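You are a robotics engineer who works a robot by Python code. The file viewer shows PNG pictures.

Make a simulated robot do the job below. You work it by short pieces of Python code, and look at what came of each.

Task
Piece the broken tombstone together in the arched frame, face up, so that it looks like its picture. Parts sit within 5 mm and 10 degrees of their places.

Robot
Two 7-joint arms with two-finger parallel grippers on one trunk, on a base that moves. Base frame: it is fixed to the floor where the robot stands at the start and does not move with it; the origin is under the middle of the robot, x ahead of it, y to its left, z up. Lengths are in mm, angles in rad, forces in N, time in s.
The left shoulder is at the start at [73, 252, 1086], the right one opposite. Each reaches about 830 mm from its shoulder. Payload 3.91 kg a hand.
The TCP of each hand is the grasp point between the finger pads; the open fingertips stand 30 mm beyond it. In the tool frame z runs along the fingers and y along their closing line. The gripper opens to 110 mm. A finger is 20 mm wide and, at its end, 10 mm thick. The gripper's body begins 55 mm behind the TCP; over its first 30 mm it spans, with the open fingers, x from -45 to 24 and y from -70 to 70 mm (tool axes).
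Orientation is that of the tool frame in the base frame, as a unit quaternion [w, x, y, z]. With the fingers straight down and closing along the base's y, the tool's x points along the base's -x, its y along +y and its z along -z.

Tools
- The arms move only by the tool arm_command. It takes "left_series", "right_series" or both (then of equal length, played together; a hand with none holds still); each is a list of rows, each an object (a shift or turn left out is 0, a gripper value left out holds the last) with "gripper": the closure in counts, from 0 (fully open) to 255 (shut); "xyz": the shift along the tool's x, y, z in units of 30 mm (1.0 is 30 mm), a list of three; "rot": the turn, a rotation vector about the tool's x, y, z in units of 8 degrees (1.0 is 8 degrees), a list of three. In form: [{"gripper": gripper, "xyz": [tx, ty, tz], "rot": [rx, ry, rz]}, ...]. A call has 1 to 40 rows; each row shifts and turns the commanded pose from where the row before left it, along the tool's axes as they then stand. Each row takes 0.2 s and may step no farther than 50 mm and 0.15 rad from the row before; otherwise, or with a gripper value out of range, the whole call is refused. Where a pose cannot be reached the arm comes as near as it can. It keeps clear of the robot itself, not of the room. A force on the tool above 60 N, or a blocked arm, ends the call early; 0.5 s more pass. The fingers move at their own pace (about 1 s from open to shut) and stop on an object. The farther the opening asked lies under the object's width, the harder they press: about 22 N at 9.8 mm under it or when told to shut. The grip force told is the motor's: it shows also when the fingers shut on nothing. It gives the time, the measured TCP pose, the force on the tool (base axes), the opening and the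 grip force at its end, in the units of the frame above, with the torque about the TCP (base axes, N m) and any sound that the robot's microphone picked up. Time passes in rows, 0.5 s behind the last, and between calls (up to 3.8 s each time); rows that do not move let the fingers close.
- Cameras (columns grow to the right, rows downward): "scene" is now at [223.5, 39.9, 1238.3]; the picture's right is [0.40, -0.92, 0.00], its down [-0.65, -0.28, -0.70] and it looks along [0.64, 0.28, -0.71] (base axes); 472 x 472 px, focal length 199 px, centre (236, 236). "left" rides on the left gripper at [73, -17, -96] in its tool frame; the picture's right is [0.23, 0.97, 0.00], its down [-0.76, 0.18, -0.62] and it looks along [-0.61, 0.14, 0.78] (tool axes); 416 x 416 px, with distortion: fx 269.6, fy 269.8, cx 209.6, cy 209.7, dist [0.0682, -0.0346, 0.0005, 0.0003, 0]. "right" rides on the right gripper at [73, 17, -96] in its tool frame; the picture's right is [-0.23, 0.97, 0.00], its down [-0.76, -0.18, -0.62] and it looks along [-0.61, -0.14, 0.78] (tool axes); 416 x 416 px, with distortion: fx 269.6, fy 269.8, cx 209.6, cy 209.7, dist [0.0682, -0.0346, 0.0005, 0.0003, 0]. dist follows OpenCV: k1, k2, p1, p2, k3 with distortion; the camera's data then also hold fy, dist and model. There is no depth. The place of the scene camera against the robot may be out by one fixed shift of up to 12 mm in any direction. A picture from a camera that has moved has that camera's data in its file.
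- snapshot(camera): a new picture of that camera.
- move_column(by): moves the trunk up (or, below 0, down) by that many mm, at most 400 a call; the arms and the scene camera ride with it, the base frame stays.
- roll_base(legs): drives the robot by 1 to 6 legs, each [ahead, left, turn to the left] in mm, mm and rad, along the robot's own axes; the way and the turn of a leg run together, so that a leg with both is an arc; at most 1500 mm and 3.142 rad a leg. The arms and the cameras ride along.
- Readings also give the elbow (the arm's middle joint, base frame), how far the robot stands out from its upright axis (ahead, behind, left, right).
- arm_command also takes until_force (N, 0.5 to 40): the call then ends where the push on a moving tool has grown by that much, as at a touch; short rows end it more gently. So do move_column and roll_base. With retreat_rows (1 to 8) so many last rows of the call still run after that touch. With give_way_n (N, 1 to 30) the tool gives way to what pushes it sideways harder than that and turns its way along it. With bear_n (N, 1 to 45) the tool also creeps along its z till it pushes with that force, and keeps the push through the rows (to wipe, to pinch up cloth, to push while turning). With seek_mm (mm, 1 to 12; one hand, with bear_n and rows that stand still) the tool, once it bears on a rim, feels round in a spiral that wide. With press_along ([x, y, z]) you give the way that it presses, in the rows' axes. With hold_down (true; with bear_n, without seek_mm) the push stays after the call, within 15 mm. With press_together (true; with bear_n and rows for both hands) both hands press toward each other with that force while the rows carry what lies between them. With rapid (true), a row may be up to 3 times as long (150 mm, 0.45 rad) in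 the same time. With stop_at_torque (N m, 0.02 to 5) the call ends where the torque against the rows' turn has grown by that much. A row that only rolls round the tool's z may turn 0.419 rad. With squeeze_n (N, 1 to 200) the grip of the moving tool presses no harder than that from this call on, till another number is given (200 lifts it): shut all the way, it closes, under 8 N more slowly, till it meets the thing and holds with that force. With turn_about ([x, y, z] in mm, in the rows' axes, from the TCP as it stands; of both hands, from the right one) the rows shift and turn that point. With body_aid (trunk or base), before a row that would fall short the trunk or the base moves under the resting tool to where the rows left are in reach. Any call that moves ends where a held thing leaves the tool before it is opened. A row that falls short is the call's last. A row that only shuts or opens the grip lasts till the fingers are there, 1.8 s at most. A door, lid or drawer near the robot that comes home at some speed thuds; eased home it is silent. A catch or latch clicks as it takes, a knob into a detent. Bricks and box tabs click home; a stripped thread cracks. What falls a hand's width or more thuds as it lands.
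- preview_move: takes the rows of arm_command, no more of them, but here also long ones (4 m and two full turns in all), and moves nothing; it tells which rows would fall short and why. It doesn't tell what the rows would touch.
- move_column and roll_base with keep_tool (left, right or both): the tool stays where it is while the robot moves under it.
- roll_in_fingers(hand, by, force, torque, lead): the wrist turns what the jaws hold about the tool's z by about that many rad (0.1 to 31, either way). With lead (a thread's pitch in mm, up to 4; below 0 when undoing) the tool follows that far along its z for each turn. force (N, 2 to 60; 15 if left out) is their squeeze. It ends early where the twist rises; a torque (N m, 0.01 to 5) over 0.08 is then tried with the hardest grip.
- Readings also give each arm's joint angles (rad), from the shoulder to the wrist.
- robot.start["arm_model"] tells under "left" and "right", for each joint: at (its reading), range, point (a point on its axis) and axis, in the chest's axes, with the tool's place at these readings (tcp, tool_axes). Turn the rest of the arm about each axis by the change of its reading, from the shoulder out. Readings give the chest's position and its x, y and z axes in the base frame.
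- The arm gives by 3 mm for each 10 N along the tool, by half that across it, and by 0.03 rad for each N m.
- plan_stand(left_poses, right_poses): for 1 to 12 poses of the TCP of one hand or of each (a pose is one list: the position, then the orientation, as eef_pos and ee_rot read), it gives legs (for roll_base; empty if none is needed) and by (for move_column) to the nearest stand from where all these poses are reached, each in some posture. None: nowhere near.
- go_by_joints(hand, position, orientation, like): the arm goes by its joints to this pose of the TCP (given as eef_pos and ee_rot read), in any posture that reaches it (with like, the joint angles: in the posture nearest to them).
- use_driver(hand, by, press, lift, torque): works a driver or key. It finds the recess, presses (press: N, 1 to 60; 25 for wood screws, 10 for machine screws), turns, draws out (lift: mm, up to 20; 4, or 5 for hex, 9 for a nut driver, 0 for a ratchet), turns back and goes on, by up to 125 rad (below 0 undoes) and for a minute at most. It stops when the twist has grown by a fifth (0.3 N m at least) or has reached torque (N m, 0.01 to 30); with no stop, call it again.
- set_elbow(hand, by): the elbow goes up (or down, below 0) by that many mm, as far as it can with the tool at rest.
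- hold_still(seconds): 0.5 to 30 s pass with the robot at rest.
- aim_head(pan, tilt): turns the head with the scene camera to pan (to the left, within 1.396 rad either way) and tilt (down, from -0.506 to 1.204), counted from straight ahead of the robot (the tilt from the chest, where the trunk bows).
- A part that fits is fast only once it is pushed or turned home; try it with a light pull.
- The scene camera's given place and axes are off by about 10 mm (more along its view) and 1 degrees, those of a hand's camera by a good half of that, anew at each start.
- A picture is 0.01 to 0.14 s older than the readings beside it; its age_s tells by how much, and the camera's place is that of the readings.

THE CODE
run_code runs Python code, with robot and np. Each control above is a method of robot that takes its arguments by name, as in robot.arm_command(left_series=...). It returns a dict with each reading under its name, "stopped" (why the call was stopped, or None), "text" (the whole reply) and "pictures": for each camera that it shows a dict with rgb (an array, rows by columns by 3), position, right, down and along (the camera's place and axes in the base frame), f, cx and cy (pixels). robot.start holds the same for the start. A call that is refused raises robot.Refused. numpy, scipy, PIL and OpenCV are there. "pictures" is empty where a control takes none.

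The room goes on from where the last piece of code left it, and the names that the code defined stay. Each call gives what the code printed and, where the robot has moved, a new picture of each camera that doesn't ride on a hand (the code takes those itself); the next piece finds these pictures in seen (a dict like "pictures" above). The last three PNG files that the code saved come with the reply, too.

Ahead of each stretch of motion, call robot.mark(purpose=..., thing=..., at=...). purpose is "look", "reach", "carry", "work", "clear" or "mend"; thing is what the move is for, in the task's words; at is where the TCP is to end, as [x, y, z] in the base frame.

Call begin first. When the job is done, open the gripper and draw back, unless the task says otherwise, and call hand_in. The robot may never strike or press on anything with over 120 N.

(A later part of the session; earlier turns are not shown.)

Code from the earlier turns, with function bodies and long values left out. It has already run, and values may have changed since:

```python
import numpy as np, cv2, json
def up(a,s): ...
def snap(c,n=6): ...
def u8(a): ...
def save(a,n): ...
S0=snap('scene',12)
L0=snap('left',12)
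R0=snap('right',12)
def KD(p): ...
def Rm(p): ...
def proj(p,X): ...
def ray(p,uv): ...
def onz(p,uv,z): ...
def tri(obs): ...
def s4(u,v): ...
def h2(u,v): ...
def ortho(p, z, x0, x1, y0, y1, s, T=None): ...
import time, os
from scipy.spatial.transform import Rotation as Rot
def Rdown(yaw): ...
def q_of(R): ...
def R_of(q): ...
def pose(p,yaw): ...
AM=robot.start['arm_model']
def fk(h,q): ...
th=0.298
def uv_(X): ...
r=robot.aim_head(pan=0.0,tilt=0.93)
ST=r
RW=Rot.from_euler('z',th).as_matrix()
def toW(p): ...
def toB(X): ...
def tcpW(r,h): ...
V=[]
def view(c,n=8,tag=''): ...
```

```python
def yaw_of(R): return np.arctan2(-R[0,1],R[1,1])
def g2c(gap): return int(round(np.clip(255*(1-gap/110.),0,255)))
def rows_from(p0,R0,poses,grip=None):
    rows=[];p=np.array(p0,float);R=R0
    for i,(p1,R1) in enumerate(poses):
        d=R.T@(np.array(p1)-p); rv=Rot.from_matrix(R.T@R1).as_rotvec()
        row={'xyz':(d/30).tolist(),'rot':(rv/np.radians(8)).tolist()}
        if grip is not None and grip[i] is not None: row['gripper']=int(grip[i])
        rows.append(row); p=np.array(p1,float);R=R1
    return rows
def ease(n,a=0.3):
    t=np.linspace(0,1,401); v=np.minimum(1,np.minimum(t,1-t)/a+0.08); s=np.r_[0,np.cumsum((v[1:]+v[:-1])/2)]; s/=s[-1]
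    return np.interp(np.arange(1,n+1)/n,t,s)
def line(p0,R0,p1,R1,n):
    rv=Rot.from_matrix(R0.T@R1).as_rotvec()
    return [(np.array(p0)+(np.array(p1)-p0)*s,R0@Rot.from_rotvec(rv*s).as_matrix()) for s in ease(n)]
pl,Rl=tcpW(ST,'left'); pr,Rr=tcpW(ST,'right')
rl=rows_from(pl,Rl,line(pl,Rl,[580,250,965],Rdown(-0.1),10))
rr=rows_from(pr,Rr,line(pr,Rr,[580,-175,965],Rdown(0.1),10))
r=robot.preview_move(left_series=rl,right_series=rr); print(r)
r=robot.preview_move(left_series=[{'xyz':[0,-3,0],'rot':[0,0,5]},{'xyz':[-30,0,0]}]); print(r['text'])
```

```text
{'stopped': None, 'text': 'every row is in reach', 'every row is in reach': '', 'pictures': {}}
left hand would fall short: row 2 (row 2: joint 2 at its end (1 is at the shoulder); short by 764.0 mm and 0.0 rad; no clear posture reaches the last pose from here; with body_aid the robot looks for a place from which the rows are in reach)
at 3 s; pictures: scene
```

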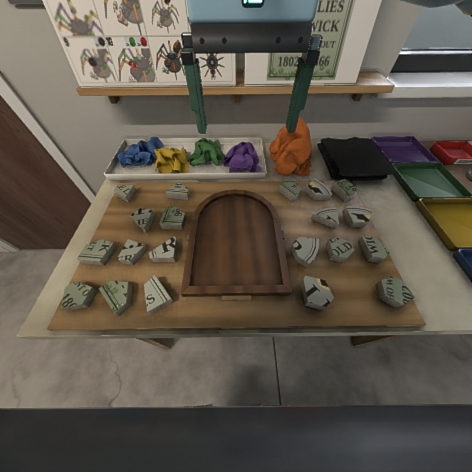

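```python
CMD={'left':tcpW(ST,'left'),'right':tcpW(ST,'right')}
CMD['left']=(np.array([589.,350.7,1098.]),Rdown(-0.005)); CMD['right']=(np.array([709.3,12.3,1105.5]),Rdown(-0.005))
LOG=[]
def run(paths,grips={},preview=False,**kw):
    global ST
    n=max(len(v) for v in paths.values()); args={}
    for h,ps in paths.items():
        g=grips.get(h)
        if g is not None: g=list(g)+[g[-1]]*(n-len(g))
        ps=list(ps)+[ps[-1]]*(n-len(ps))
        args[h+'_series']=rows_from(*CMD[h],ps,g)
    pv=robot.preview_move(**args)
    if preview: return pv['text']
    if 'every row is in reach' not in pv['text']: raise RuntimeError(pv['text'])
    r=robot.arm_command(**args,**kw); ST=r
    for h,ps in paths.items():
        p,R=tcpW(r,h)
        if r['stopped']: CMD[h]=(p,R)
        else: CMD[h]=(np.array(ps[-1][0],float),ps[-1][1])
        LOG.append((h,CMD[h],(p,R),r['clock']))
        print(h,'t',r['clock'],'tcp',np.round(p,1),'err',np.round(p-ps[-1][0],1),'roterr',np.round(np.degrees(Rot.from_matrix(R@ps[-1][1].T).as_rotvec()),2),'F',r[h+'_wrist_force'],'gap',r[h+'_finger_gap'],r[h+'_grasp_force'],'q',r[h+'_joint angles'])
    if r['stopped']: print('STOPPED',r['stopped'])
    extra=[l for l in r['text'].split('\n') if not l.startswith(('clock','left_','right_','trunk travel','robot x','stands out','chest','head pan'))]
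    if extra: print(extra)
    return r
robot.mark(purpose="look",thing="outlines of the tombstone pieces",at=toB([585,255,965]))
run({'left':line(*CMD['left'],[585,255,965],Rdown(-0.23),8),'right':line(*CMD['right'],[585,-190,965],Rdown(0.23),10)})
a=view('left',10,'s1'); b=view('right',10,'s1')
save(np.hstack([up(a['rgb'],2),up(b['rgb'],2)]),'l.png'); print(ST['chest position'],ST['left_elbow'],ST['right_elbow'])
```

```text
left t 5.6 tcp [585.6 255.6 966.2] err [0.6 0.6 1.2] roterr [-0.05  0.25  0.  ] F [0.3, 0.6, -0.3] gap 110.2 0.0 q [-0.045, 2.375, 0.682, 2.33, -1.107, 1.094, -2.229]
right t 5.6 tcp [ 586.1 -191.5  966.1] err [ 1.1 -1.5  1.1] roterr [-0.   -0.11  0.13] F [0.2, -0.6, 0.1] gap 109.8 0.1 q [2.246, 0.977, -1.47, 2.318, -1.367, 1.676, -2.021]
["left joints allow a turn about the tool's z of: [0.873, -5.236]", "right joints allow a turn about the tool's z of: [5.061, -0.873]"]
[246.6, 108.1, 1095.8] [277.8, 608.1, 1284.1] [608.9, -316.3, 1117.2]
at 6 s; pictures: scene, l.png
```

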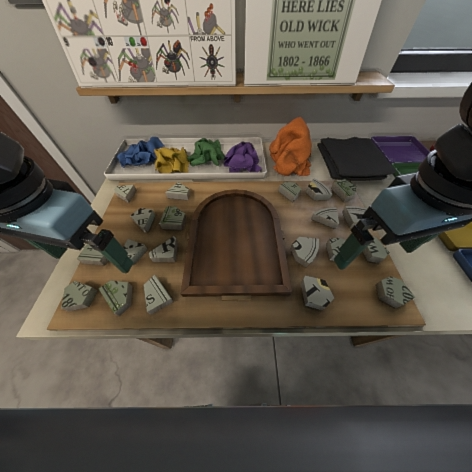

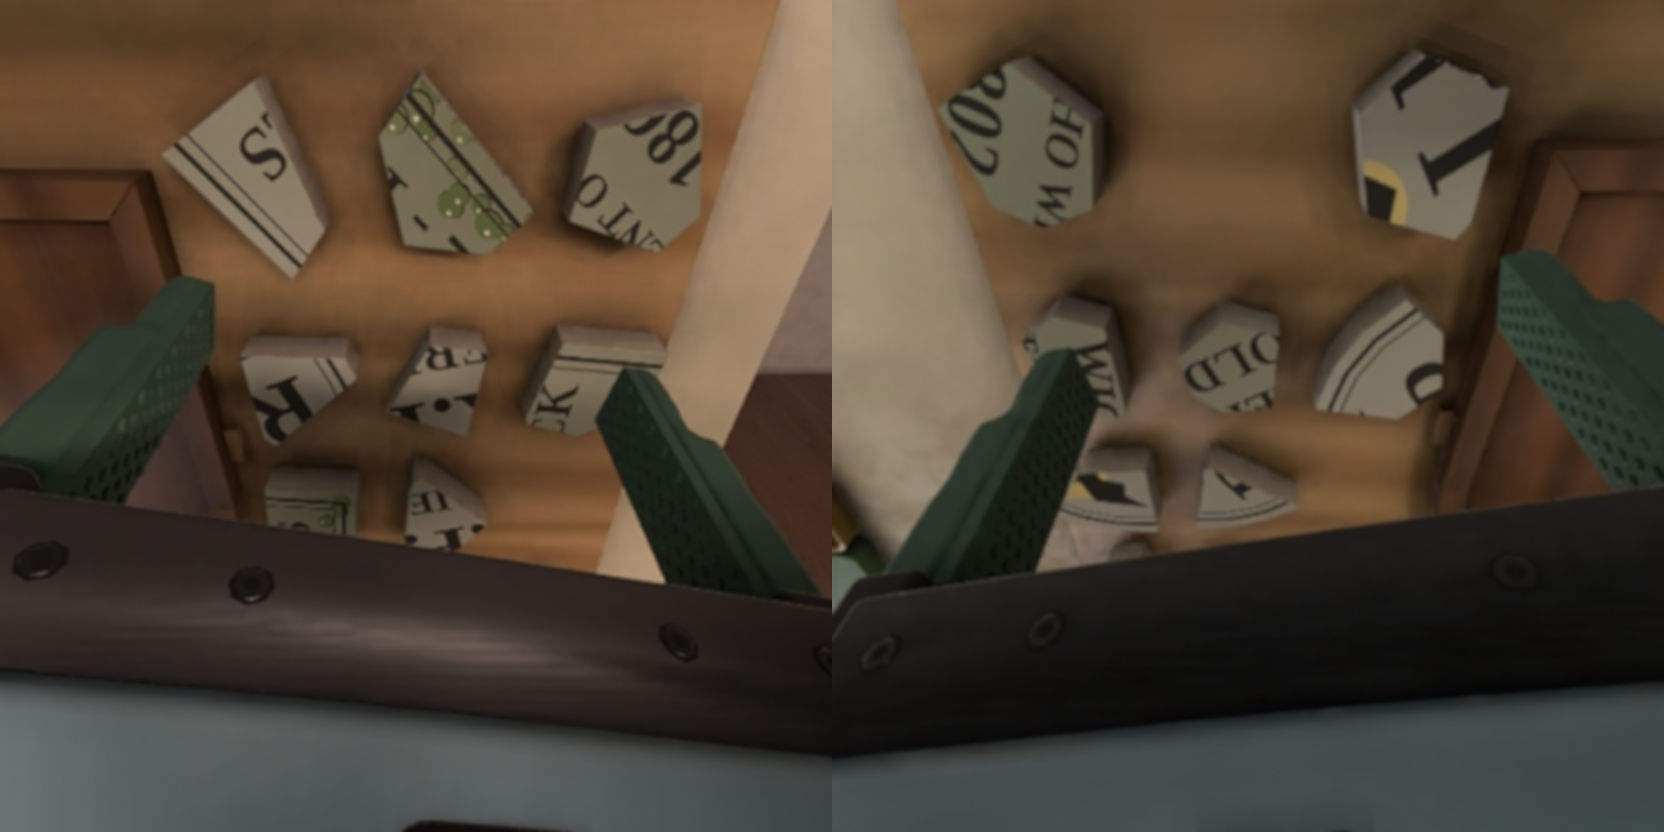

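```python
ims=[]
for k,(u,vl,vr) in enumerate([(682,255,-190),(778,245,-205),(868,255,-195)]):
    robot.mark(purpose="look",thing="outlines of the tombstone pieces",at=toB([u,vl,965]))
    run({'left':line(*CMD['left'],[u,vl,965],Rdown(-0.23),4),'right':line(*CMD['right'],[u,vr,965],Rdown(0.23),4)})
    a=view('left',10,'s%d'%(k+2)); b=view('right',10,'s%d'%(k+2))
    save(np.hstack([up(a['rgb'][:290],2),up(b['rgb'][:290],2)]),'v%d.png'%k)
for p in V:
    if p['cam']!='scene': print(p['id'],p['cam'],np.round(p['Rt'].T@(p['position']-p['tcp']),2))
```

```text
left t 6.9 tcp [681.5 255.7 965.2] err [-0.5  0.7  0.2] roterr [-0.05  0.25  0.  ] F [-0.7, -0.4, 0.2] gap 110.2 0.1 q [-0.321, 2.403, 0.883, 1.972, -1.141, 1.248, -2.384]
right t 6.9 tcp [ 683.1 -191.1  965.8] err [ 1.1 -1.1  0.8] roterr [-0.11  0.   -0.12] F [-1.3, 0.2, -0.1] gap 109.8 0.0 q [2.217, 0.845, -1.487, 1.96, -1.442, 1.696, -2.25]
["left joints allow a turn about the tool's z of: [0.698, -5.411]", "right joints allow a turn about the tool's z of: [5.236, -0.698]"]
left t 8.3 tcp [779.7 245.3 964.9] err [ 1.7  0.3 -0.1] roterr [-0.05  0.25  0.  ] F [0.4, 0.3, 0.4] gap 110.2 0.1 q [-0.586, 2.531, 1.11, 1.545, -1.196, 1.401, -2.55]
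right t 8.3 tcp [ 778.  -207.   968.1] err [ 0.  -2.   3.1] roterr [0.   0.   0.02] F [-0.1, -0.1, -0.4] gap 109.8 0.0 q [2.208, 0.702, -1.504, 1.55, -1.497, 1.705, -2.522]
["left joints allow a turn about the tool's z of: [0.524, -5.585]", "right joints allow a turn about the tool's z of: [5.585, -0.349]"]
Traceback (most recent call last):
  File "code11", line 5, in <module>
    run({'left':line(*CMD['left'],[u,vl,965],Rdown(-0.23),4),'right':line(*CMD['right'],[u,vr,965],Rdown(0.23),4)})
    ~~~^^^^^^^^^^^^^^^^^^^^^^^^^^^^^^^^^^^^^^^^^^^^^^^^^^^^^^^^^^^^^^^^^^^^^^^^^^^^^^^^^^^^^^^^^^^^^^^^^^^^^^^^^^^^
  File "code10", line 15, in run
    if 'every row is in reach' not in pv['text']: raise RuntimeError(pv['text'])
                                                  ^^^^^^^^^^^^^^^^^^^^^^^^^^^^^^
RuntimeError: left hand would fall short: row 3, 4 (row 3: joint 2 at its end (1 is at the shoulder); short by 30.0 mm and 0.0 rad; another posture of the arm reaches the last pose; with body_aid the robot looks for a place from which the rows are in reach)
at 8 s; pictures: scene, v0.png, v1.png
```

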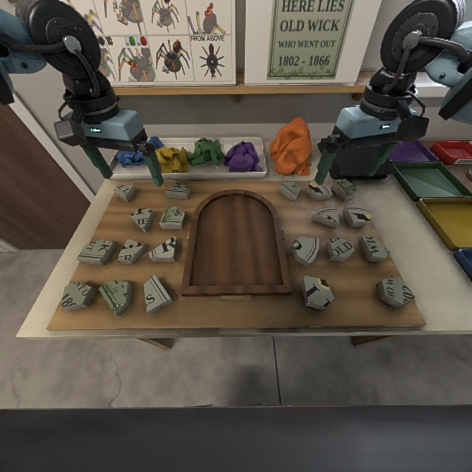

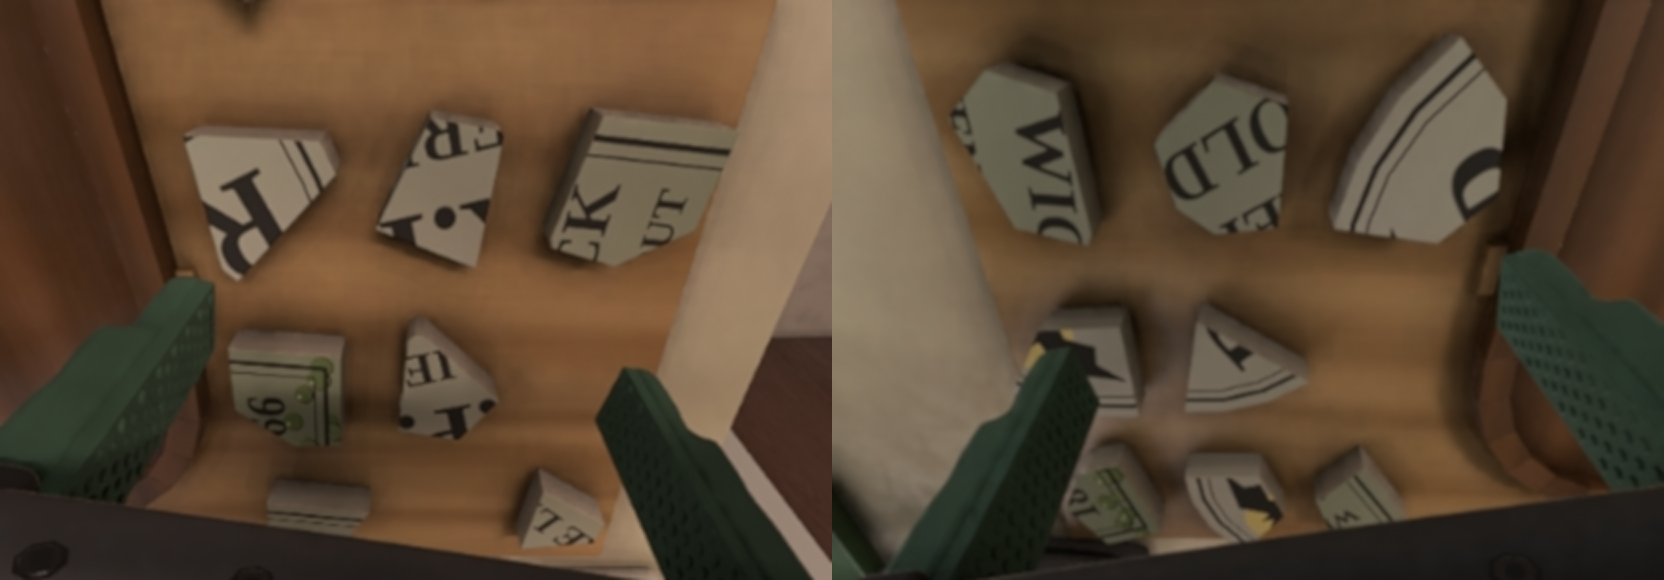

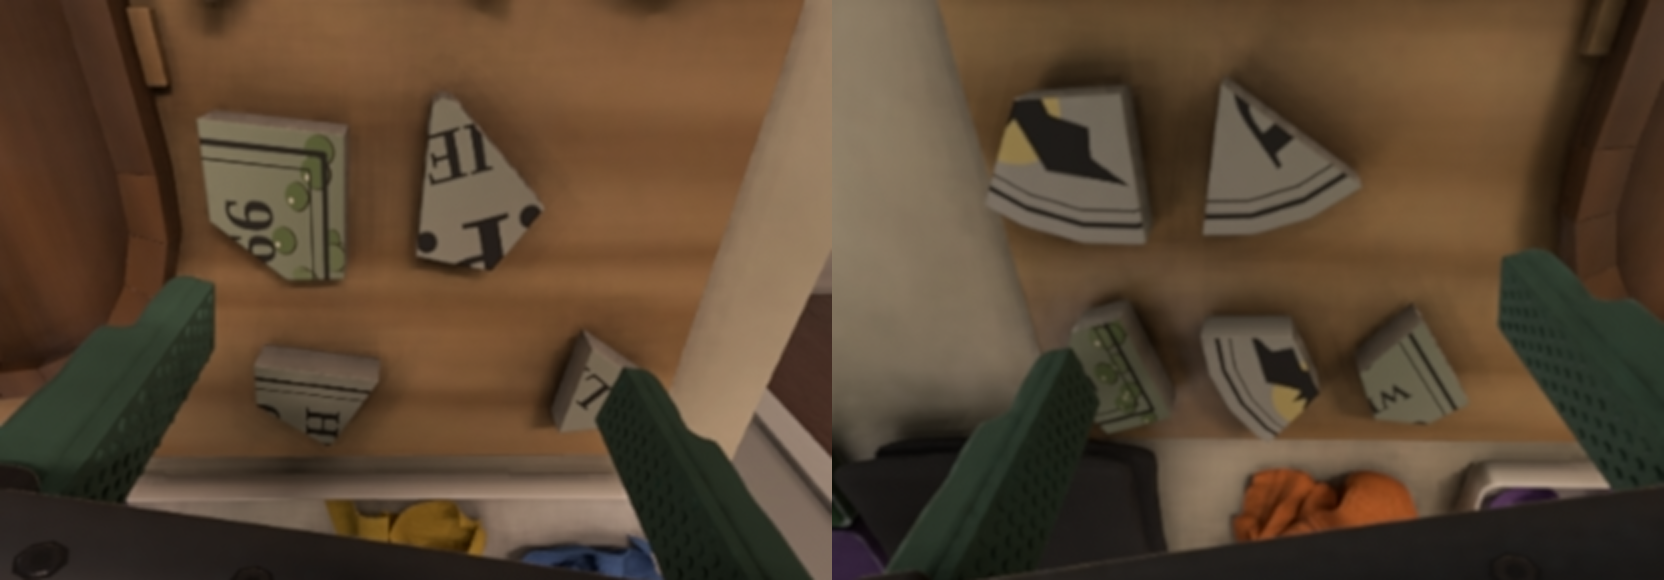

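```python
def chestW():
    C=np.array(ST['chest axes']).T; U,_,Vt=np.linalg.svd(C); return RW.T@(U@Vt), RW.T@np.array(ST['chest position'])
def fkW(h,q):
    C,c0=chestW(); p,R,pts,ax=fk(h,q); return C@p+c0,C@R,pts@C.T+c0,ax@C.T
LIM=np.array(AM['left']['range'])
def ik(h,p,R,q0,it=60):
    q=np.array(q0,float)
    for i in range(it):
        pp,RR,pts,ax=fkW(h,q)
        e=np.r_[(np.array(p)-pp)/300,Rot.from_matrix(R@RR.T).as_rotvec()]
        if np.linalg.norm(e)<1e-5: break
        J=np.r_[np.cross(ax,pp-pts).T/300,ax.T]
        dq=J.T@np.linalg.solve(J@J.T+1e-4*np.eye(6),e); dq*=min(1,0.3/np.abs(dq).max())
        q=np.clip(q+dq,LIM[:,0],LIM[:,1])
    return q,np.linalg.norm(e)
q0=np.array(ST['left_joint angles']); print(q0,fkW('left',q0)[0],fkW('left',q0)[2][[1,3,5]])
rng=np.random.default_rng(0)
def dev(qa,qb):
    P=[fkW('left',qa+(qb-qa)*s) for s in np.linspace(0,1,21)]
    X=np.array([p[0] for p in P]); a,b=X[0],X[-1]
    t=np.clip((X-a)@(b-a)/max(1e-6,(b-a)@(b-a)),0,1); d=np.linalg.norm(X-a-t[:,None]*(b-a),axis=1)
    return round(d.max()),round(X[:,2].min()),round(np.degrees(max(np.arccos(-p[1][2,2].clip(-1,1)) for p in P)))
for tgt in [(865,255,975),(700,330,1000),(560,400,1000)]:
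  for q1 in (1.6,2.0,2.4,2.8):
    q,e=ik('left',tgt,Rdown(-0.23),[q1,0.6,-1.5,1.3,-1.5,1.7,-2.5])
    q2,e2=ik('left',tgt,Rdown(-0.23),[q1,0.6,1.5,1.3,1.5,1.7,2.5])
    for qq,ee in((q,e),(q2,e2)):
        if ee<1e-3: print(tgt,np.round(qq,2),np.round(fkW('left',qq)[2][3]),dev(q0,qq))
```

```text
[-0.586  2.531  1.11   1.545 -1.196  1.401 -2.55 ] [780.24003646 245.85159199 965.79640702] [[ 286.53617201  282.63940572 1084.74165289]
 [ 552.89435541  450.17686889 1197.16044554]
 [ 780.65235926  246.05525309 1155.78350998]]
(865, 255, 975) [ 2.14  0.45 -1.34  1.05 -1.67  1.79 -2.78] [ 599.  399. 1101.] (472, 822, 26)
(865, 255, 975) [ 2.19  0.46 -1.46  1.05 -1.58  1.74 -2.77] [ 598.  401. 1114.] (467, 820, 28)
(865, 255, 975) [ 2.25  0.46 -1.57  1.05 -1.49  1.69 -2.78] [ 596.  401. 1128.] (462, 818, 29)
(865, 255, 975) [ 2.3   0.46 -1.68  1.05 -1.41  1.64 -2.78] [ 594.  401. 1140.] (459, 815, 31)
(700, 330, 1000) [ 2.1   0.98 -1.23  1.87 -1.48  1.89 -2.46] [ 498.  541. 1092.] (276, 945, 14)
(700, 330, 1000) [ 2.21  0.99 -1.38  1.87 -1.43  1.82 -2.47] [ 492.  544. 1111.] (278, 944, 15)
(700, 330, 1000) [ 2.31  1.   -1.51  1.87 -1.4   1.76 -2.48] [ 488.  546. 1128.] (280, 942, 17)
(700, 330, 1000) [ 2.42  1.   -1.65  1.87 -1.36  1.7  -2.49] [ 484.  546. 1145.] (281, 940, 19)
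(560, 400, 1000) [ 2.06  1.45 -1.13  2.3  -1.31  1.86 -2.48] [ 355.  610. 1094.] (166, 966, 15)
(560, 400, 1000) [ 2.22  1.46 -1.3   2.3  -1.3   1.84 -2.48] [ 352.  610. 1100.] (172, 966, 15)
(560, 400, 1000) [ 2.37  1.46 -1.46  2.3  -1.29  1.82 -2.49] [ 350.  610. 1105.] (178, 966, 16)
(560, 400, 1000) [ 2.53  1.46 -1.62  2.3  -1.29  1.81 -2.49] [ 349.  610. 1110.] (184, 966, 16)
at 8 s; pictures: none, as the robot has not moved
```

```python
for u,v in [(860,290),(850,290),(850,280),(840,280),(840,270),(830,270)]:
    print(u,v,run({'left':line(*CMD['left'],[u,v,965],Rdown(-0.23),4),'right':line(*CMD['right'],[868,-195,965],Rdown(0.23),4)},preview=True)[:120])
```

```text
860 290 left hand would fall short: row 4 (row 4: joint 2 at its end (1 is at the shoulder); short by 16.0 mm and 0.0 rad; anoth
850 290 every row is in reach
850 280 left hand would fall short: row 4 (row 4: joint 2 at its end (1 is at the shoulder); short by 11.0 mm and 0.0 rad; anoth
840 280 every row is in reach
840 270 left hand would fall short: row 4 (row 4: joint 2 at its end (1 is at the shoulder); short by 6.0 mm and 0.0 rad; anothe
830 270 every row is in reach
at 8 s; pictures: scene
```

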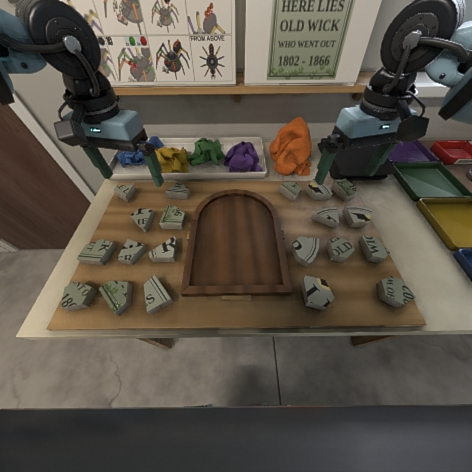

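```python
Rl=Rot.from_euler('y',-8,degrees=True).as_matrix()@Rdown(-0.23)
print(Rl[:,2])
robot.mark(purpose="look",thing="outlines of the tombstone pieces",at=toB([866,280,970]))
run({'left':line(*CMD['left'],[866,280,970],Rl,4),'right':line(*CMD['right'],[868,-195,965],Rdown(0.23),4)})
a=view('left',10,'s4'); b=view('right',10,'s4')
save(np.hstack([up(a['rgb'][:290],2),up(b['rgb'][:290],2)]),'v.png')
for p in V:
    if p['cam']!='scene': print(p['id'],p['cam'],np.round(p['Rt'].T@(p['position']-p['tcp']),2), np.round(p['Rt'].T@(p['position']-fkW(p['cam'],p['q'])[0]),2) if 'q' in p else '')
```

```text
[ 0.1391731   0.         -0.99026807]
left t 9.7 tcp [867.3 282.2 971.5] err [1.3 2.2 1.5] roterr [-0.26 -0.01 -0.01] F [0.0, 0.6, 0.0] gap 110.2 0.0 q [-0.824, 2.56, 1.429, 1.216, -1.477, 1.494, -2.74]
right t 9.7 tcp [ 865.9 -195.9  965.8] err [-2.1 -0.9  0.8] roterr [-0.11  0.    0.02] F [-0.2, 0.3, -0.7] gap 109.8 0.1 q [2.215, 0.436, -1.546, 1.014, -1.525, 1.682, -2.793]
["left joints allow a turn about the tool's z of: [0.175, -5.585]", "right joints allow a turn about the tool's z of: [5.76, -0.175]"]
1 left [ 72.2  -17.39 -96.87] 
2 right [ 72.3  17.4 -94.7] 
4 left [ 71.97 -16.85 -96.5 ] [ 72.22 -16.9  -95.43]
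5 right [ 74.15  16.36 -94.89] [ 74.09  17.25 -94.82]
6 left [ 72.9  -18.59 -94.17] [ 72.2  -17.98 -94.66]
7 right [ 71.94  18.7  -95.05] [ 71.68  18.35 -94.72]
8 left [ 73.46 -16.45 -95.37] [ 73.56 -16.83 -93.34]
9 right [ 73.53  17.84 -94.4 ] [ 73.4   18.06 -92.62]
10 left [ 72.56 -16.41 -95.68] [ 72.44 -16.16 -92.66]
11 right [ 73.35  18.95 -93.6 ] [ 72.64  18.59 -93.06]
12 left [ 71.95 -18.63 -95.78] [ 71.88 -17.42 -95.29]
13 right [ 70.93  18.03 -95.3 ] [ 72.35  18.17 -94.98]
at 10 s; pictures: scene, v.png
```

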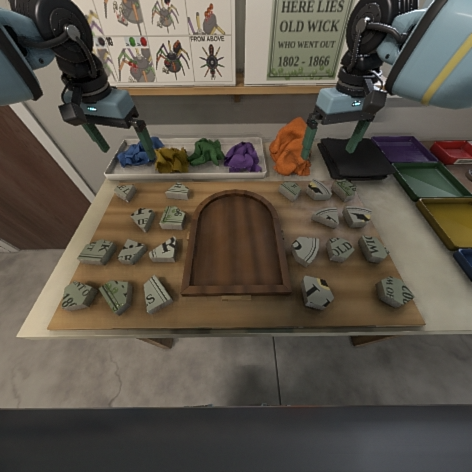

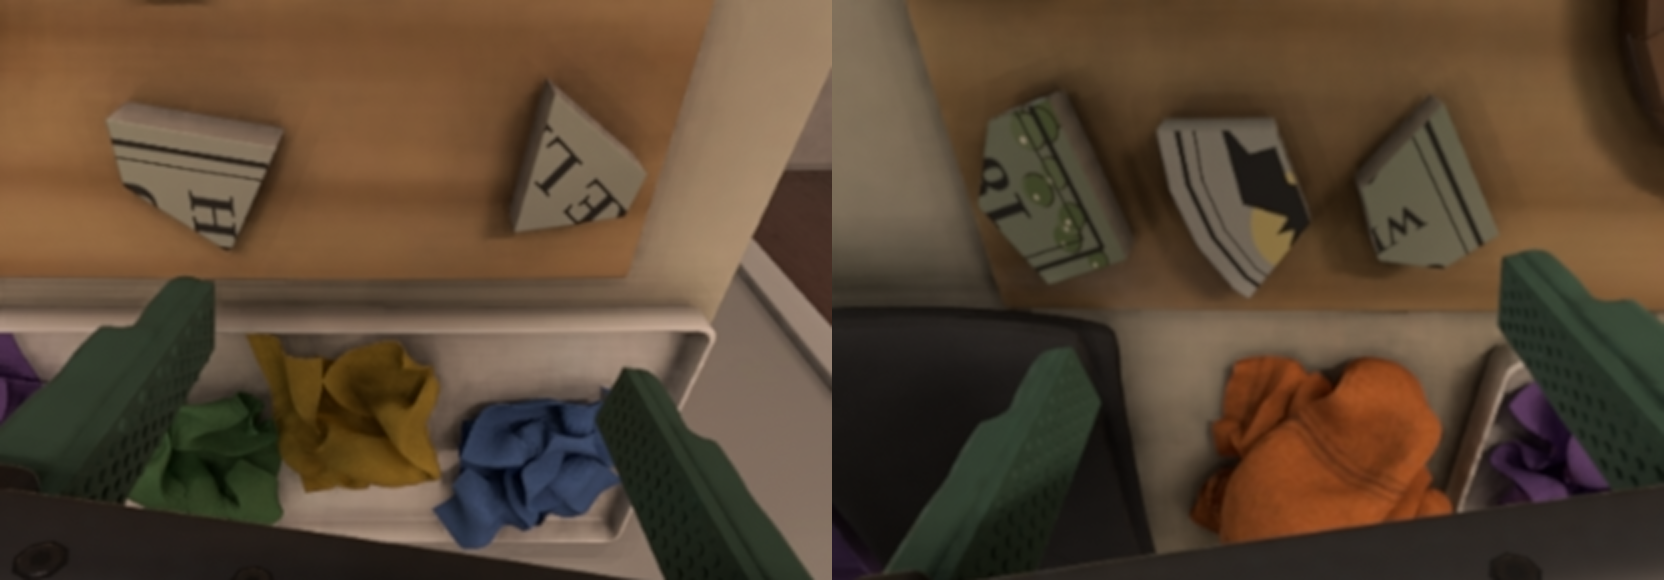

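```python
import pickle
from scipy.optimize import least_squares
from scipy import ndimage as ndi
def handmask(c):
    m=np.ones((832,832),np.uint8)
    if c=='left': ps=[[(0,430),(85,328),(130,320),(175,276),(215,278),(217,350),(125,505),(0,490)],[(595,420),(625,366),(655,370),(690,430),(720,438),(822,595),(665,590)],[(0,486),(832,598),(832,832),(0,832)]]
    else: ps=[[(55,575),(150,423),(180,408),(208,350),(242,346),(270,400),(195,580)],[(666,258),(705,248),(770,296),(800,296),(832,313),(832,490),(775,492),(666,325)],[(0,620),(25,575),(190,575),(832,485),(832,832),(0,832)]]
    for p in ps: cv2.fillPoly(m,[np.array(p,np.int32)],0)
    return cv2.erode(m,np.ones((11,11),np.uint8))[::2,::2]
for p in V:
    p['pos0']=p['position'].copy(); p['R0']=Rm(p)
    p['mask']=handmask(p['cam']) if p['cam']!='scene' else np.ones((472,472),np.uint8)
pickle.dump(V,open('V.pkl','wb'))
def mosaic(ids,z,x0,x1,y0,y1,s):
    out=None
    for i in ids:
        p=V[i]; im=ortho(p,z,x0,x1,y0,y1,s)
        m=ortho(dict(p,rgb=p['mask']),z,x0,x1,y0,y1,s)>0.9
        xs=x1-(np.arange(im.shape[0])+.5)/s
        sc=np.where(m,-np.abs(xs-p['position'][0]-55)[:,None],-1e9)
        if out is None: out=im;best=sc
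        else: k=sc>best; out[k]=im[k]; best=np.maximum(best,sc)
    return out
print(tri([(V[6],h2(442,407)),(V[8],h2(444,218))]),tri([(V[8],h2(408,426)),(V[10],h2(427,243))]),tri([(V[9],h2(1253-832,369)),(V[11],h2(1280-832,165))]))
save(np.hstack([mosaic([6,8,10,12],860,505,905,130,400,2.6),mosaic([7,9,11,13],860,505,905,-330,-60,2.6)]),'m.png')
```

```text
(array([678.66815273, 265.91779732, 838.56094538]), [array([0.4, 0. ]), array([-0.5,  0. ])]) (array([789.33866854, 249.39797095, 834.80301626]), [array([-0.8, -0.1]), array([1. , 0.1])]) (array([ 759.66123439, -192.17835625,  826.12974891]), [array([-1.8, -0.3]), array([2.3, 0.3])])
at 10 s; pictures: m.png
```

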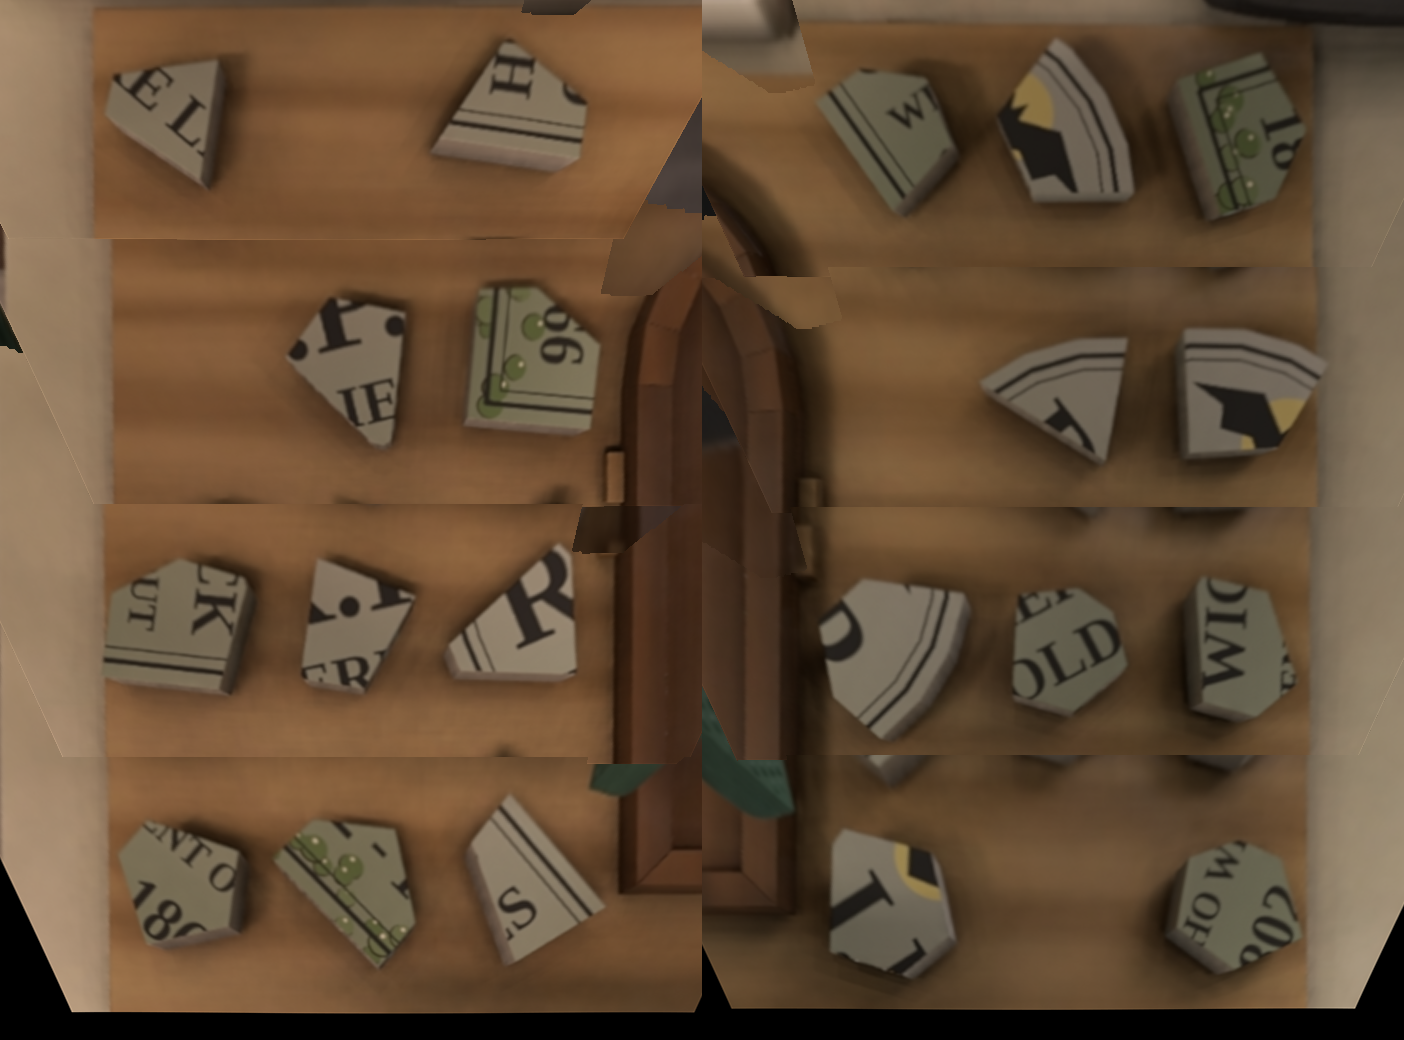

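```python
RAW={'L1':(12,[(114,73),(218,59),(205,181),(105,112)]),
'L2':(12,[(508,39),(588,101),(582,159),(441,137)]),
'L3':(10,[(333,295),(406,312),(388,443),(369,441),(286,358)]),
'L4':(10,[(479,287),(537,286),(600,343),(590,428),(466,418)]),
'L5':(8,[(182,559),(245,579),(222,689),(103,677),(116,588)]),
'L6':(8,[(319,559),(412,595),(361,688),(301,680)]),
'L7':(8,[(556,544),(571,552),(577,674),(454,674),(446,648)]),
'L8':(6,[(148,821),(237,853),(229,926),(150,944),(118,857)]),
'L9':(6,[(304,820),(396,828),(415,917),(380,968),(273,857)]),
'L10':(6,[(509,793),(605,909),(511,964),(472,845)]),
'R1':(13,[(858,67),(927,78),(954,149),(903,210),(817,98)]),
'R2':(13,[(1056,38),(1090,75),(1115,120),(1130,165),(1133,194),(1035,193),(998,118)]),
'R3':(13,[(1188,72),(1262,52),(1306,127),(1279,195),(1226,216)]),
'R4':(11,[(1128,338),(1105,459),(982,383),(1025,354),(1075,340)]),
'R5':(11,[(1186,328),(1235,329),(1285,341),(1328,364),(1279,446),(1191,457)]),
'R6':(9,[(863,579),(961,591),(950,640),(922,692),(881,737),(834,692),(818,628)]),
'R7':(9,[(1018,592),(1079,587),(1113,614),(1127,666),(1067,711),(1012,693)]),
'R8':(9,[(1202,577),(1268,589),(1296,685),(1247,717),(1201,701)]),
'R9':(7,[(843,829),(935,848),(949,937),(909,976),(830,951),(829,850)]),
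'R10':(7,[(1241,839),(1282,858),(1300,940),(1228,971),(1181,935),(1188,866)])}
PC={}
for k,(i,pl) in RAW.items():
    a=np.array(pl,float)+.5
    v=400-a[:,0]/2.6 if k[0]=='L' else -60-(a[:,0]-702)/2.6
    X=np.c_[905-a[:,1]/2.6,v,np.full(len(a),860.)]
    PC[k]={'ref':i,'uv':proj(V[i],X)}
ZT=837.
def gray(p):
    if 'g' not in p: p['g']=np.log(p['rgb'].astype(np.float32)@np.array([.3,.55,.15],np.float32)+12).astype(np.float32)
    return p['g']
def samp(img,uv,order=1):
    uv=np.asarray(uv); 
    return ndi.map_coordinates(img,[uv[...,1],uv[...,0]],order=order,mode='nearest')
def visible(p,uv):
    h,w=p['mask'].shape
    ok=(uv[...,0]>2)&(uv[...,0]<w-3)&(uv[...,1]>2)&(uv[...,1]<h-3)
    return ok&(samp(p['mask'],uv,0)>0)
def inpoly_d(P,X):  # signed distance inside convex polygon (positive inside)
    P=np.asarray(P)[:,:2]; E=np.roll(P,-1,0)-P; s=np.sign(np.sum(P[:,0]*E[:,1]-P[:,1]*E[:,0]))
    N=s*np.c_[-E[:,1],E[:,0]]/np.linalg.norm(E,axis=1)[:,None]
    return ((X[...,None,:2]-P)*N).sum(-1).min(-1)
def patch(p,c,z,half=48,s=2,img=None):
    t=(np.arange(int(2*half*s))+.5)/s-half
    X=np.stack(list(np.meshgrid(c[0]-t,c[1]-t,indexing='ij'))+[np.full((len(t),len(t)),z)],-1)
    uv=proj(p,X).astype(np.float32)
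    return cv2.remap(gray(p) if img is None else img,uv[...,0],uv[...,1],cv2.INTER_CUBIC),visible(p,uv),X
def match(k,j,search):
    pr=V[PC[k]['ref']]; P=onz(pr,PC[k]['uv'],ZT); c=P.mean(0)
    T,vt,X=patch(pr,c,ZT,45); m=(inpoly_d(P,X)>1.5)&vt
    I,vi,_=patch(V[j],c,ZT,45+search); n=int(search*2)
    if vi[n:-n,n:-n][m].mean()<0.9: return None
    # match blur
    e=np.array([[0,0,0],[1,0,0],[0,1,0.]]); 
    def res(p): u=proj(p,c+e); return 1/np.linalg.norm(u[1]-u[0]),1/np.linalg.norm(u[2]-u[0])
    ra,rb=np.array(res(pr)),np.array(res(V[j])); sg=np.sqrt(np.maximum((0.8*rb)**2-(0.8*ra)**2,0.01))*2
    T=ndi.gaussian_filter(T,sg)
    r=cv2.matchTemplate(I,T,cv2.TM_CCOEFF_NORMED,mask=m.astype(np.float32)); r=np.nan_to_num(r,nan=-1,posinf=-1,neginf=-1)
    a,b=np.unravel_index(r.argmax(),r.shape)
    if min(a,b)==0 or max(a,b)==r.shape[0]-1: return None
    ii,jj=np.nonzero(m); t=T[m]; t=(t-t.mean())/t.std()
    ci,cj=(T.shape[0]-1)/2,(T.shape[1]-1)/2
    def f(x):
        v=ndi.map_coordinates(I,[ii+x[0]-x[2]*(jj-cj)/60,jj+x[1]+x[2]*(ii-ci)/60],order=1,mode='nearest'); return (v-v.mean())/v.std()-t
    o=least_squares(f,[a+.01,b+.01,0.01],diff_step=None)
    ncc=1-np.mean(o.fun**2)/2
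    d=-(o.x[:2]-n)/2
    return proj(pr,c),proj(V[j],c+np.r_[d,0]),ncc,d,rb.max()
def collect(search):
    OB=[]
    for k in PC:
        first=True
        for p in V:
            if p['id']==PC[k]['ref']: continue
            o=match(k,p['id'],search)
            if o is None or o[2]<0.8: continue
            if first: OB.append((k,PC[k]['ref'],o[0],0.15)); first=False
            OB.append((k,p['id'],o[1],0.15 if o[2]>0.93 else 0.35))
    return OB
t=time.time();OB=collect(25); print(time.time()-t,len(OB))
for k in PC: print(k,[o[1] for o in OB if o[0]==k])
```

```text
18.690765142440796 70
L1 [12, 4, 8]
L2 [12, 10]
L3 [10, 1, 3, 4, 8]
L4 [10, 1, 3, 5]
L5 [8, 3, 4]
L6 [8, 1, 3, 4, 6]
L7 [8, 1, 3, 4, 6]
L8 [6, 0, 1, 3, 4]
L9 [6, 1, 3]
L10 [6, 1, 3]
R1 [13, 5, 11]
R2 [13, 11]
R3 [13, 9]
R4 [11, 2, 5, 7, 9]
R5 [11, 2, 5, 7]
R6 [9, 2, 5, 7]
R7 [9, 2, 5, 7]
R8 [9, 2]
R9 [7, 2, 3]
R10 [7, 2, 3]
at 10 s; pictures: none, as the robot has not moved
```

```python
OFF={'left':np.array([72.6,-17.3,-95.3]),'right':np.array([72.6,17.6,-95.0])}
def setpose(p,pos,R):
    p['position']=np.array(pos,float); p['right'],p['down'],p['along']=R
def prior_pos(p):
    if p['cam']=='scene': return p['pos0']
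    return 0.6*p['pos0']+0.4*(p['tcp']+p['Rt']@OFF[p['cam']])
MT={'left':np.zeros(7),'right':np.zeros(7)}
def apply(p,mt,dv):
    R=p['R0']; pos=prior_pos(p)
    if p['cam']!='scene':
        pos=pos+R.T@mt[:3]; R=Rot.from_rotvec(mt[3:6]).as_matrix()@R
        p.setdefault('f0',(p['f'],p['fy'])); p['f']=p['f0'][0]*(1+mt[6]); p['fy']=p['f0'][1]*(1+mt[6])
    setpose(p,pos+dv[:3],R@Rot.from_rotvec(dv[3:]).as_matrix())
def BA(OB,zfree=0.15):
    global ZT
    keys=sorted({o[0] for o in OB}); ki={k:i for i,k in enumerate(keys)}; ids=sorted({o[1] for o in OB})
    X0=np.array([onz(V[[o for o in OB if o[0]==k][0][1]],[o for o in OB if o[0]==k][0][2],ZT)[0] for k in keys])
    by={j:[o for o in OB if o[1]==j] for j in ids}
    def unpack(x):
        mt={'left':x[:7],'right':x[7:14]}; z=x[14]; dv=x[15:15+6*len(ids)].reshape(-1,6); X=x[15+6*len(ids):].reshape(-1,3); return mt,z,dv,X
    def f(x,rep=False):
        mt,z,dv,X=unpack(x); r=[]
        for n,j in enumerate(ids):
            p=V[j]; apply(p,mt.get(p['cam']),dv[n]); o=by[j]
            e=proj(p,X[[ki[a[0]] for a in o]])-np.array([a[2] for a in o])
            r.append((e/np.array([a[3] for a in o])[:,None]).ravel())
            r.append(dv[n]/(np.r_[[15]*3,[.03]*3] if p['cam']=='scene' else np.r_[[.7]*3,[.002]*3]))
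            if rep: print(j,p['cam'],len(o),'rms',np.round(np.sqrt((e**2).mean()),2),np.round(dv[n,:3],1),np.round(dv[n,3:]*1e3,1))
        for c in mt: r.append(mt[c]/np.r_[[3.5]*3,[.008]*3,.003])
        r.append((X[:,2]-z)/zfree)
        return np.concatenate(r)
    x0=np.r_[MT['left'],MT['right'],ZT,np.zeros(6*len(ids)),X0.ravel()]
    o=least_squares(f,x0,x_scale='jac',loss='soft_l1',f_scale=2); f(o.x,True)
    mt,z,dv,X=unpack(o.x); MT.update(mt); ZT=z
    sd=np.sqrt(np.diag(np.linalg.inv(o.jac.T@o.jac)))
    print('z',z,sd[14]); print({c:np.round(mt[c]*np.r_[1,1,1,[1e3]*4],1) for c in mt},np.round(sd[:14]*np.r_[1,1,1,[1e3]*4,1,1,1,[1e3]*4],1))
    return dict(zip(keys,X))
XC=BA(OB)
OB=collect(6); print(len(OB)); XC=BA(OB)
```

```text
0 scene 1 rms 0.01 [-5.3 -1.2 -5.8] [ 10.6 -16.8  -6.2]
1 left 7 rms 0.05 [0.1 0.1 0. ] [-0.3  0.1  0.6]
2 right 7 rms 0.05 [-0.   0.2  0. ] [-0.2 -0.2 -0.7]
3 scene 10 rms 0.19 [ -3.2   2.8 -12.7] [ -3.2 -25.4   7.5]
4 left 6 rms 0.05 [ 0. -0.  0.] [-0.2 -0.4 -1.1]
5 right 6 rms 0.08 [-0.1  0.   0.2] [-0.3  0.  -0.2]
6 left 5 rms 0.05 [-0.4  0.1  0. ] [-0.2 -0.9  0.1]
7 right 6 rms 0.04 [ 0.1 -0.2 -0.1] [ 0.8  0.6 -0.7]
8 left 5 rms 0.04 [ 0.6 -0.2  0.1] [1.2 1.2 0.1]
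9 right 5 rms 0.02 [ 0.6  0.1 -0.1] [-0.6  0.9  0.2]
10 left 3 rms 0.05 [-0.1  0.2 -0. ] [-0.5  0.1  0.1]
11 right 4 rms 0.03 [-0.2 -0.2 -0.1] [ 0.2 -0.7  1.9]
12 left 2 rms 0.01 [-0.4 -0.  -0.1] [-0.  -0.7  0.3]
13 right 3 rms 0.01 [-0.1 -0.1  0.1] [ 0.3 -0.1 -0.2]
z 832.1434579669615 2.6570012249671793
{'left': array([  2.1,  -1.5,  -5.1, -13.7,  -2.3,  -3.1,   1.5]), 'right': array([-4.7,  0.5,  0.4,  7.6,  5.2,  2.3, -0.9])} [1.8 2.1 2.3 2.8 2.7 2.8 2.7 1.9 2.1 2.4 2.3 2.4 2.5 2.5]
81
0 scene 3 rms 0.04 [-0.5  2.9 -9. ] [  1.8 -29.6   5.1]
1 left 7 rms 0.03 [ 0.2 -0.  -0. ] [-0.3  0.3 -0. ]
2 right 7 rms 0.05 [-0.3  0.2  0.2] [-0.3 -0.4 -0.8]
3 scene 18 rms 0.09 [ -3.1   0.4 -12.8] [ -5.9 -24.8   7. ]
4 left 6 rms 0.02 [-0.  -0.1  0. ] [ 0.1 -0.1 -1.2]
5 right 6 rms 0.13 [ 0.1  0.1 -0.2] [-0.1 -0.1  0.6]
6 left 5 rms 0.01 [-0.2  0.2 -0.3] [-0.6 -0.9  0.1]
7 right 6 rms 0.04 [-0.1 -0.2  0.1] [ 0.9  0.2 -0.7]
8 left 5 rms 0.02 [ 0.6 -0.1  0.2] [0.7 0.7 0.7]
9 right 6 rms 0.06 [ 0.5 -0.  -0.1] [-0.9  1.3  0. ]
10 left 3 rms 0.08 [-0.2  0.2  0.1] [-0.3 -0.  -0.2]
11 right 4 rms 0.04 [-0.1 -0.1 -0.1] [ 0.3 -0.6  1.9]
12 left 2 rms 0.01 [-0.4 -0.1 -0.1] [ 0.1 -0.7  0.6]
13 right 3 rms 0.02 [0.1 0.  0.1] [ 0.1  0.2 -0.9]
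z 831.9922092030375 2.605360548839352
{'left': array([  1. ,  -1.1,  -4.5, -13.9,  -3. ,  -4.7,   1. ]), 'right': array([-5.2,  0.5,  0.1,  8.5,  4.5,  2.8,  0.1])} [1.7 2.1 2.3 2.6 2.6 2.6 2.6 1.8 2.1 2.3 2.1 2.3 2.3 2.3]
at 10 s; pictures: none, as the robot has not moved
```

```python
for k in PC: PC[k]['P']=onz(V[PC[k]['ref']],PC[k]['uv'],ZT)[:,:2]
def tile(p,c,z,half=44,s=5,polys=[],label='',gain=1.5):
    im=u8(ortho(p,z,c[0]-half,c[0]+half,c[1]-half,c[1]+half,s)*gain).copy()
    for P,col,*num in polys:
        q=np.c_[(c[1]+half-P[:,1])*s-.5,(c[0]+half-P[:,0])*s-.5]
        cv2.polylines(im,[np.round(q*16).astype(np.int32)],True,col,1,cv2.LINE_AA,4)
        if num:
            for i,a in enumerate(q): cv2.putText(im,str(i),(int(a[0])+3,int(a[1])),0,.45,(0,255,255),1)
    cv2.putText(im,label,(4,16),0,.55,(255,255,255),1); return im
def grid(ts,n):
    ts=list(ts)+[np.zeros_like(ts[0])]*(-len(ts)%n)
    return np.vstack([np.hstack(ts[i:i+n]) for i in range(0,len(ts),n)])
ks=list(PC)
save(grid([tile(V[PC[k]['ref']],PC[k]['P'].mean(0),ZT,label=k,s=4.5) for k in ks[:10]],4),'a.png')
save(grid([tile(V[PC[k]['ref']],PC[k]['P'].mean(0),ZT,label=k,s=4.5,gain=1.9) for k in ks[10:]],4),'b.png')
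```

```text
at 10 s; pictures: a.png, b.png
```

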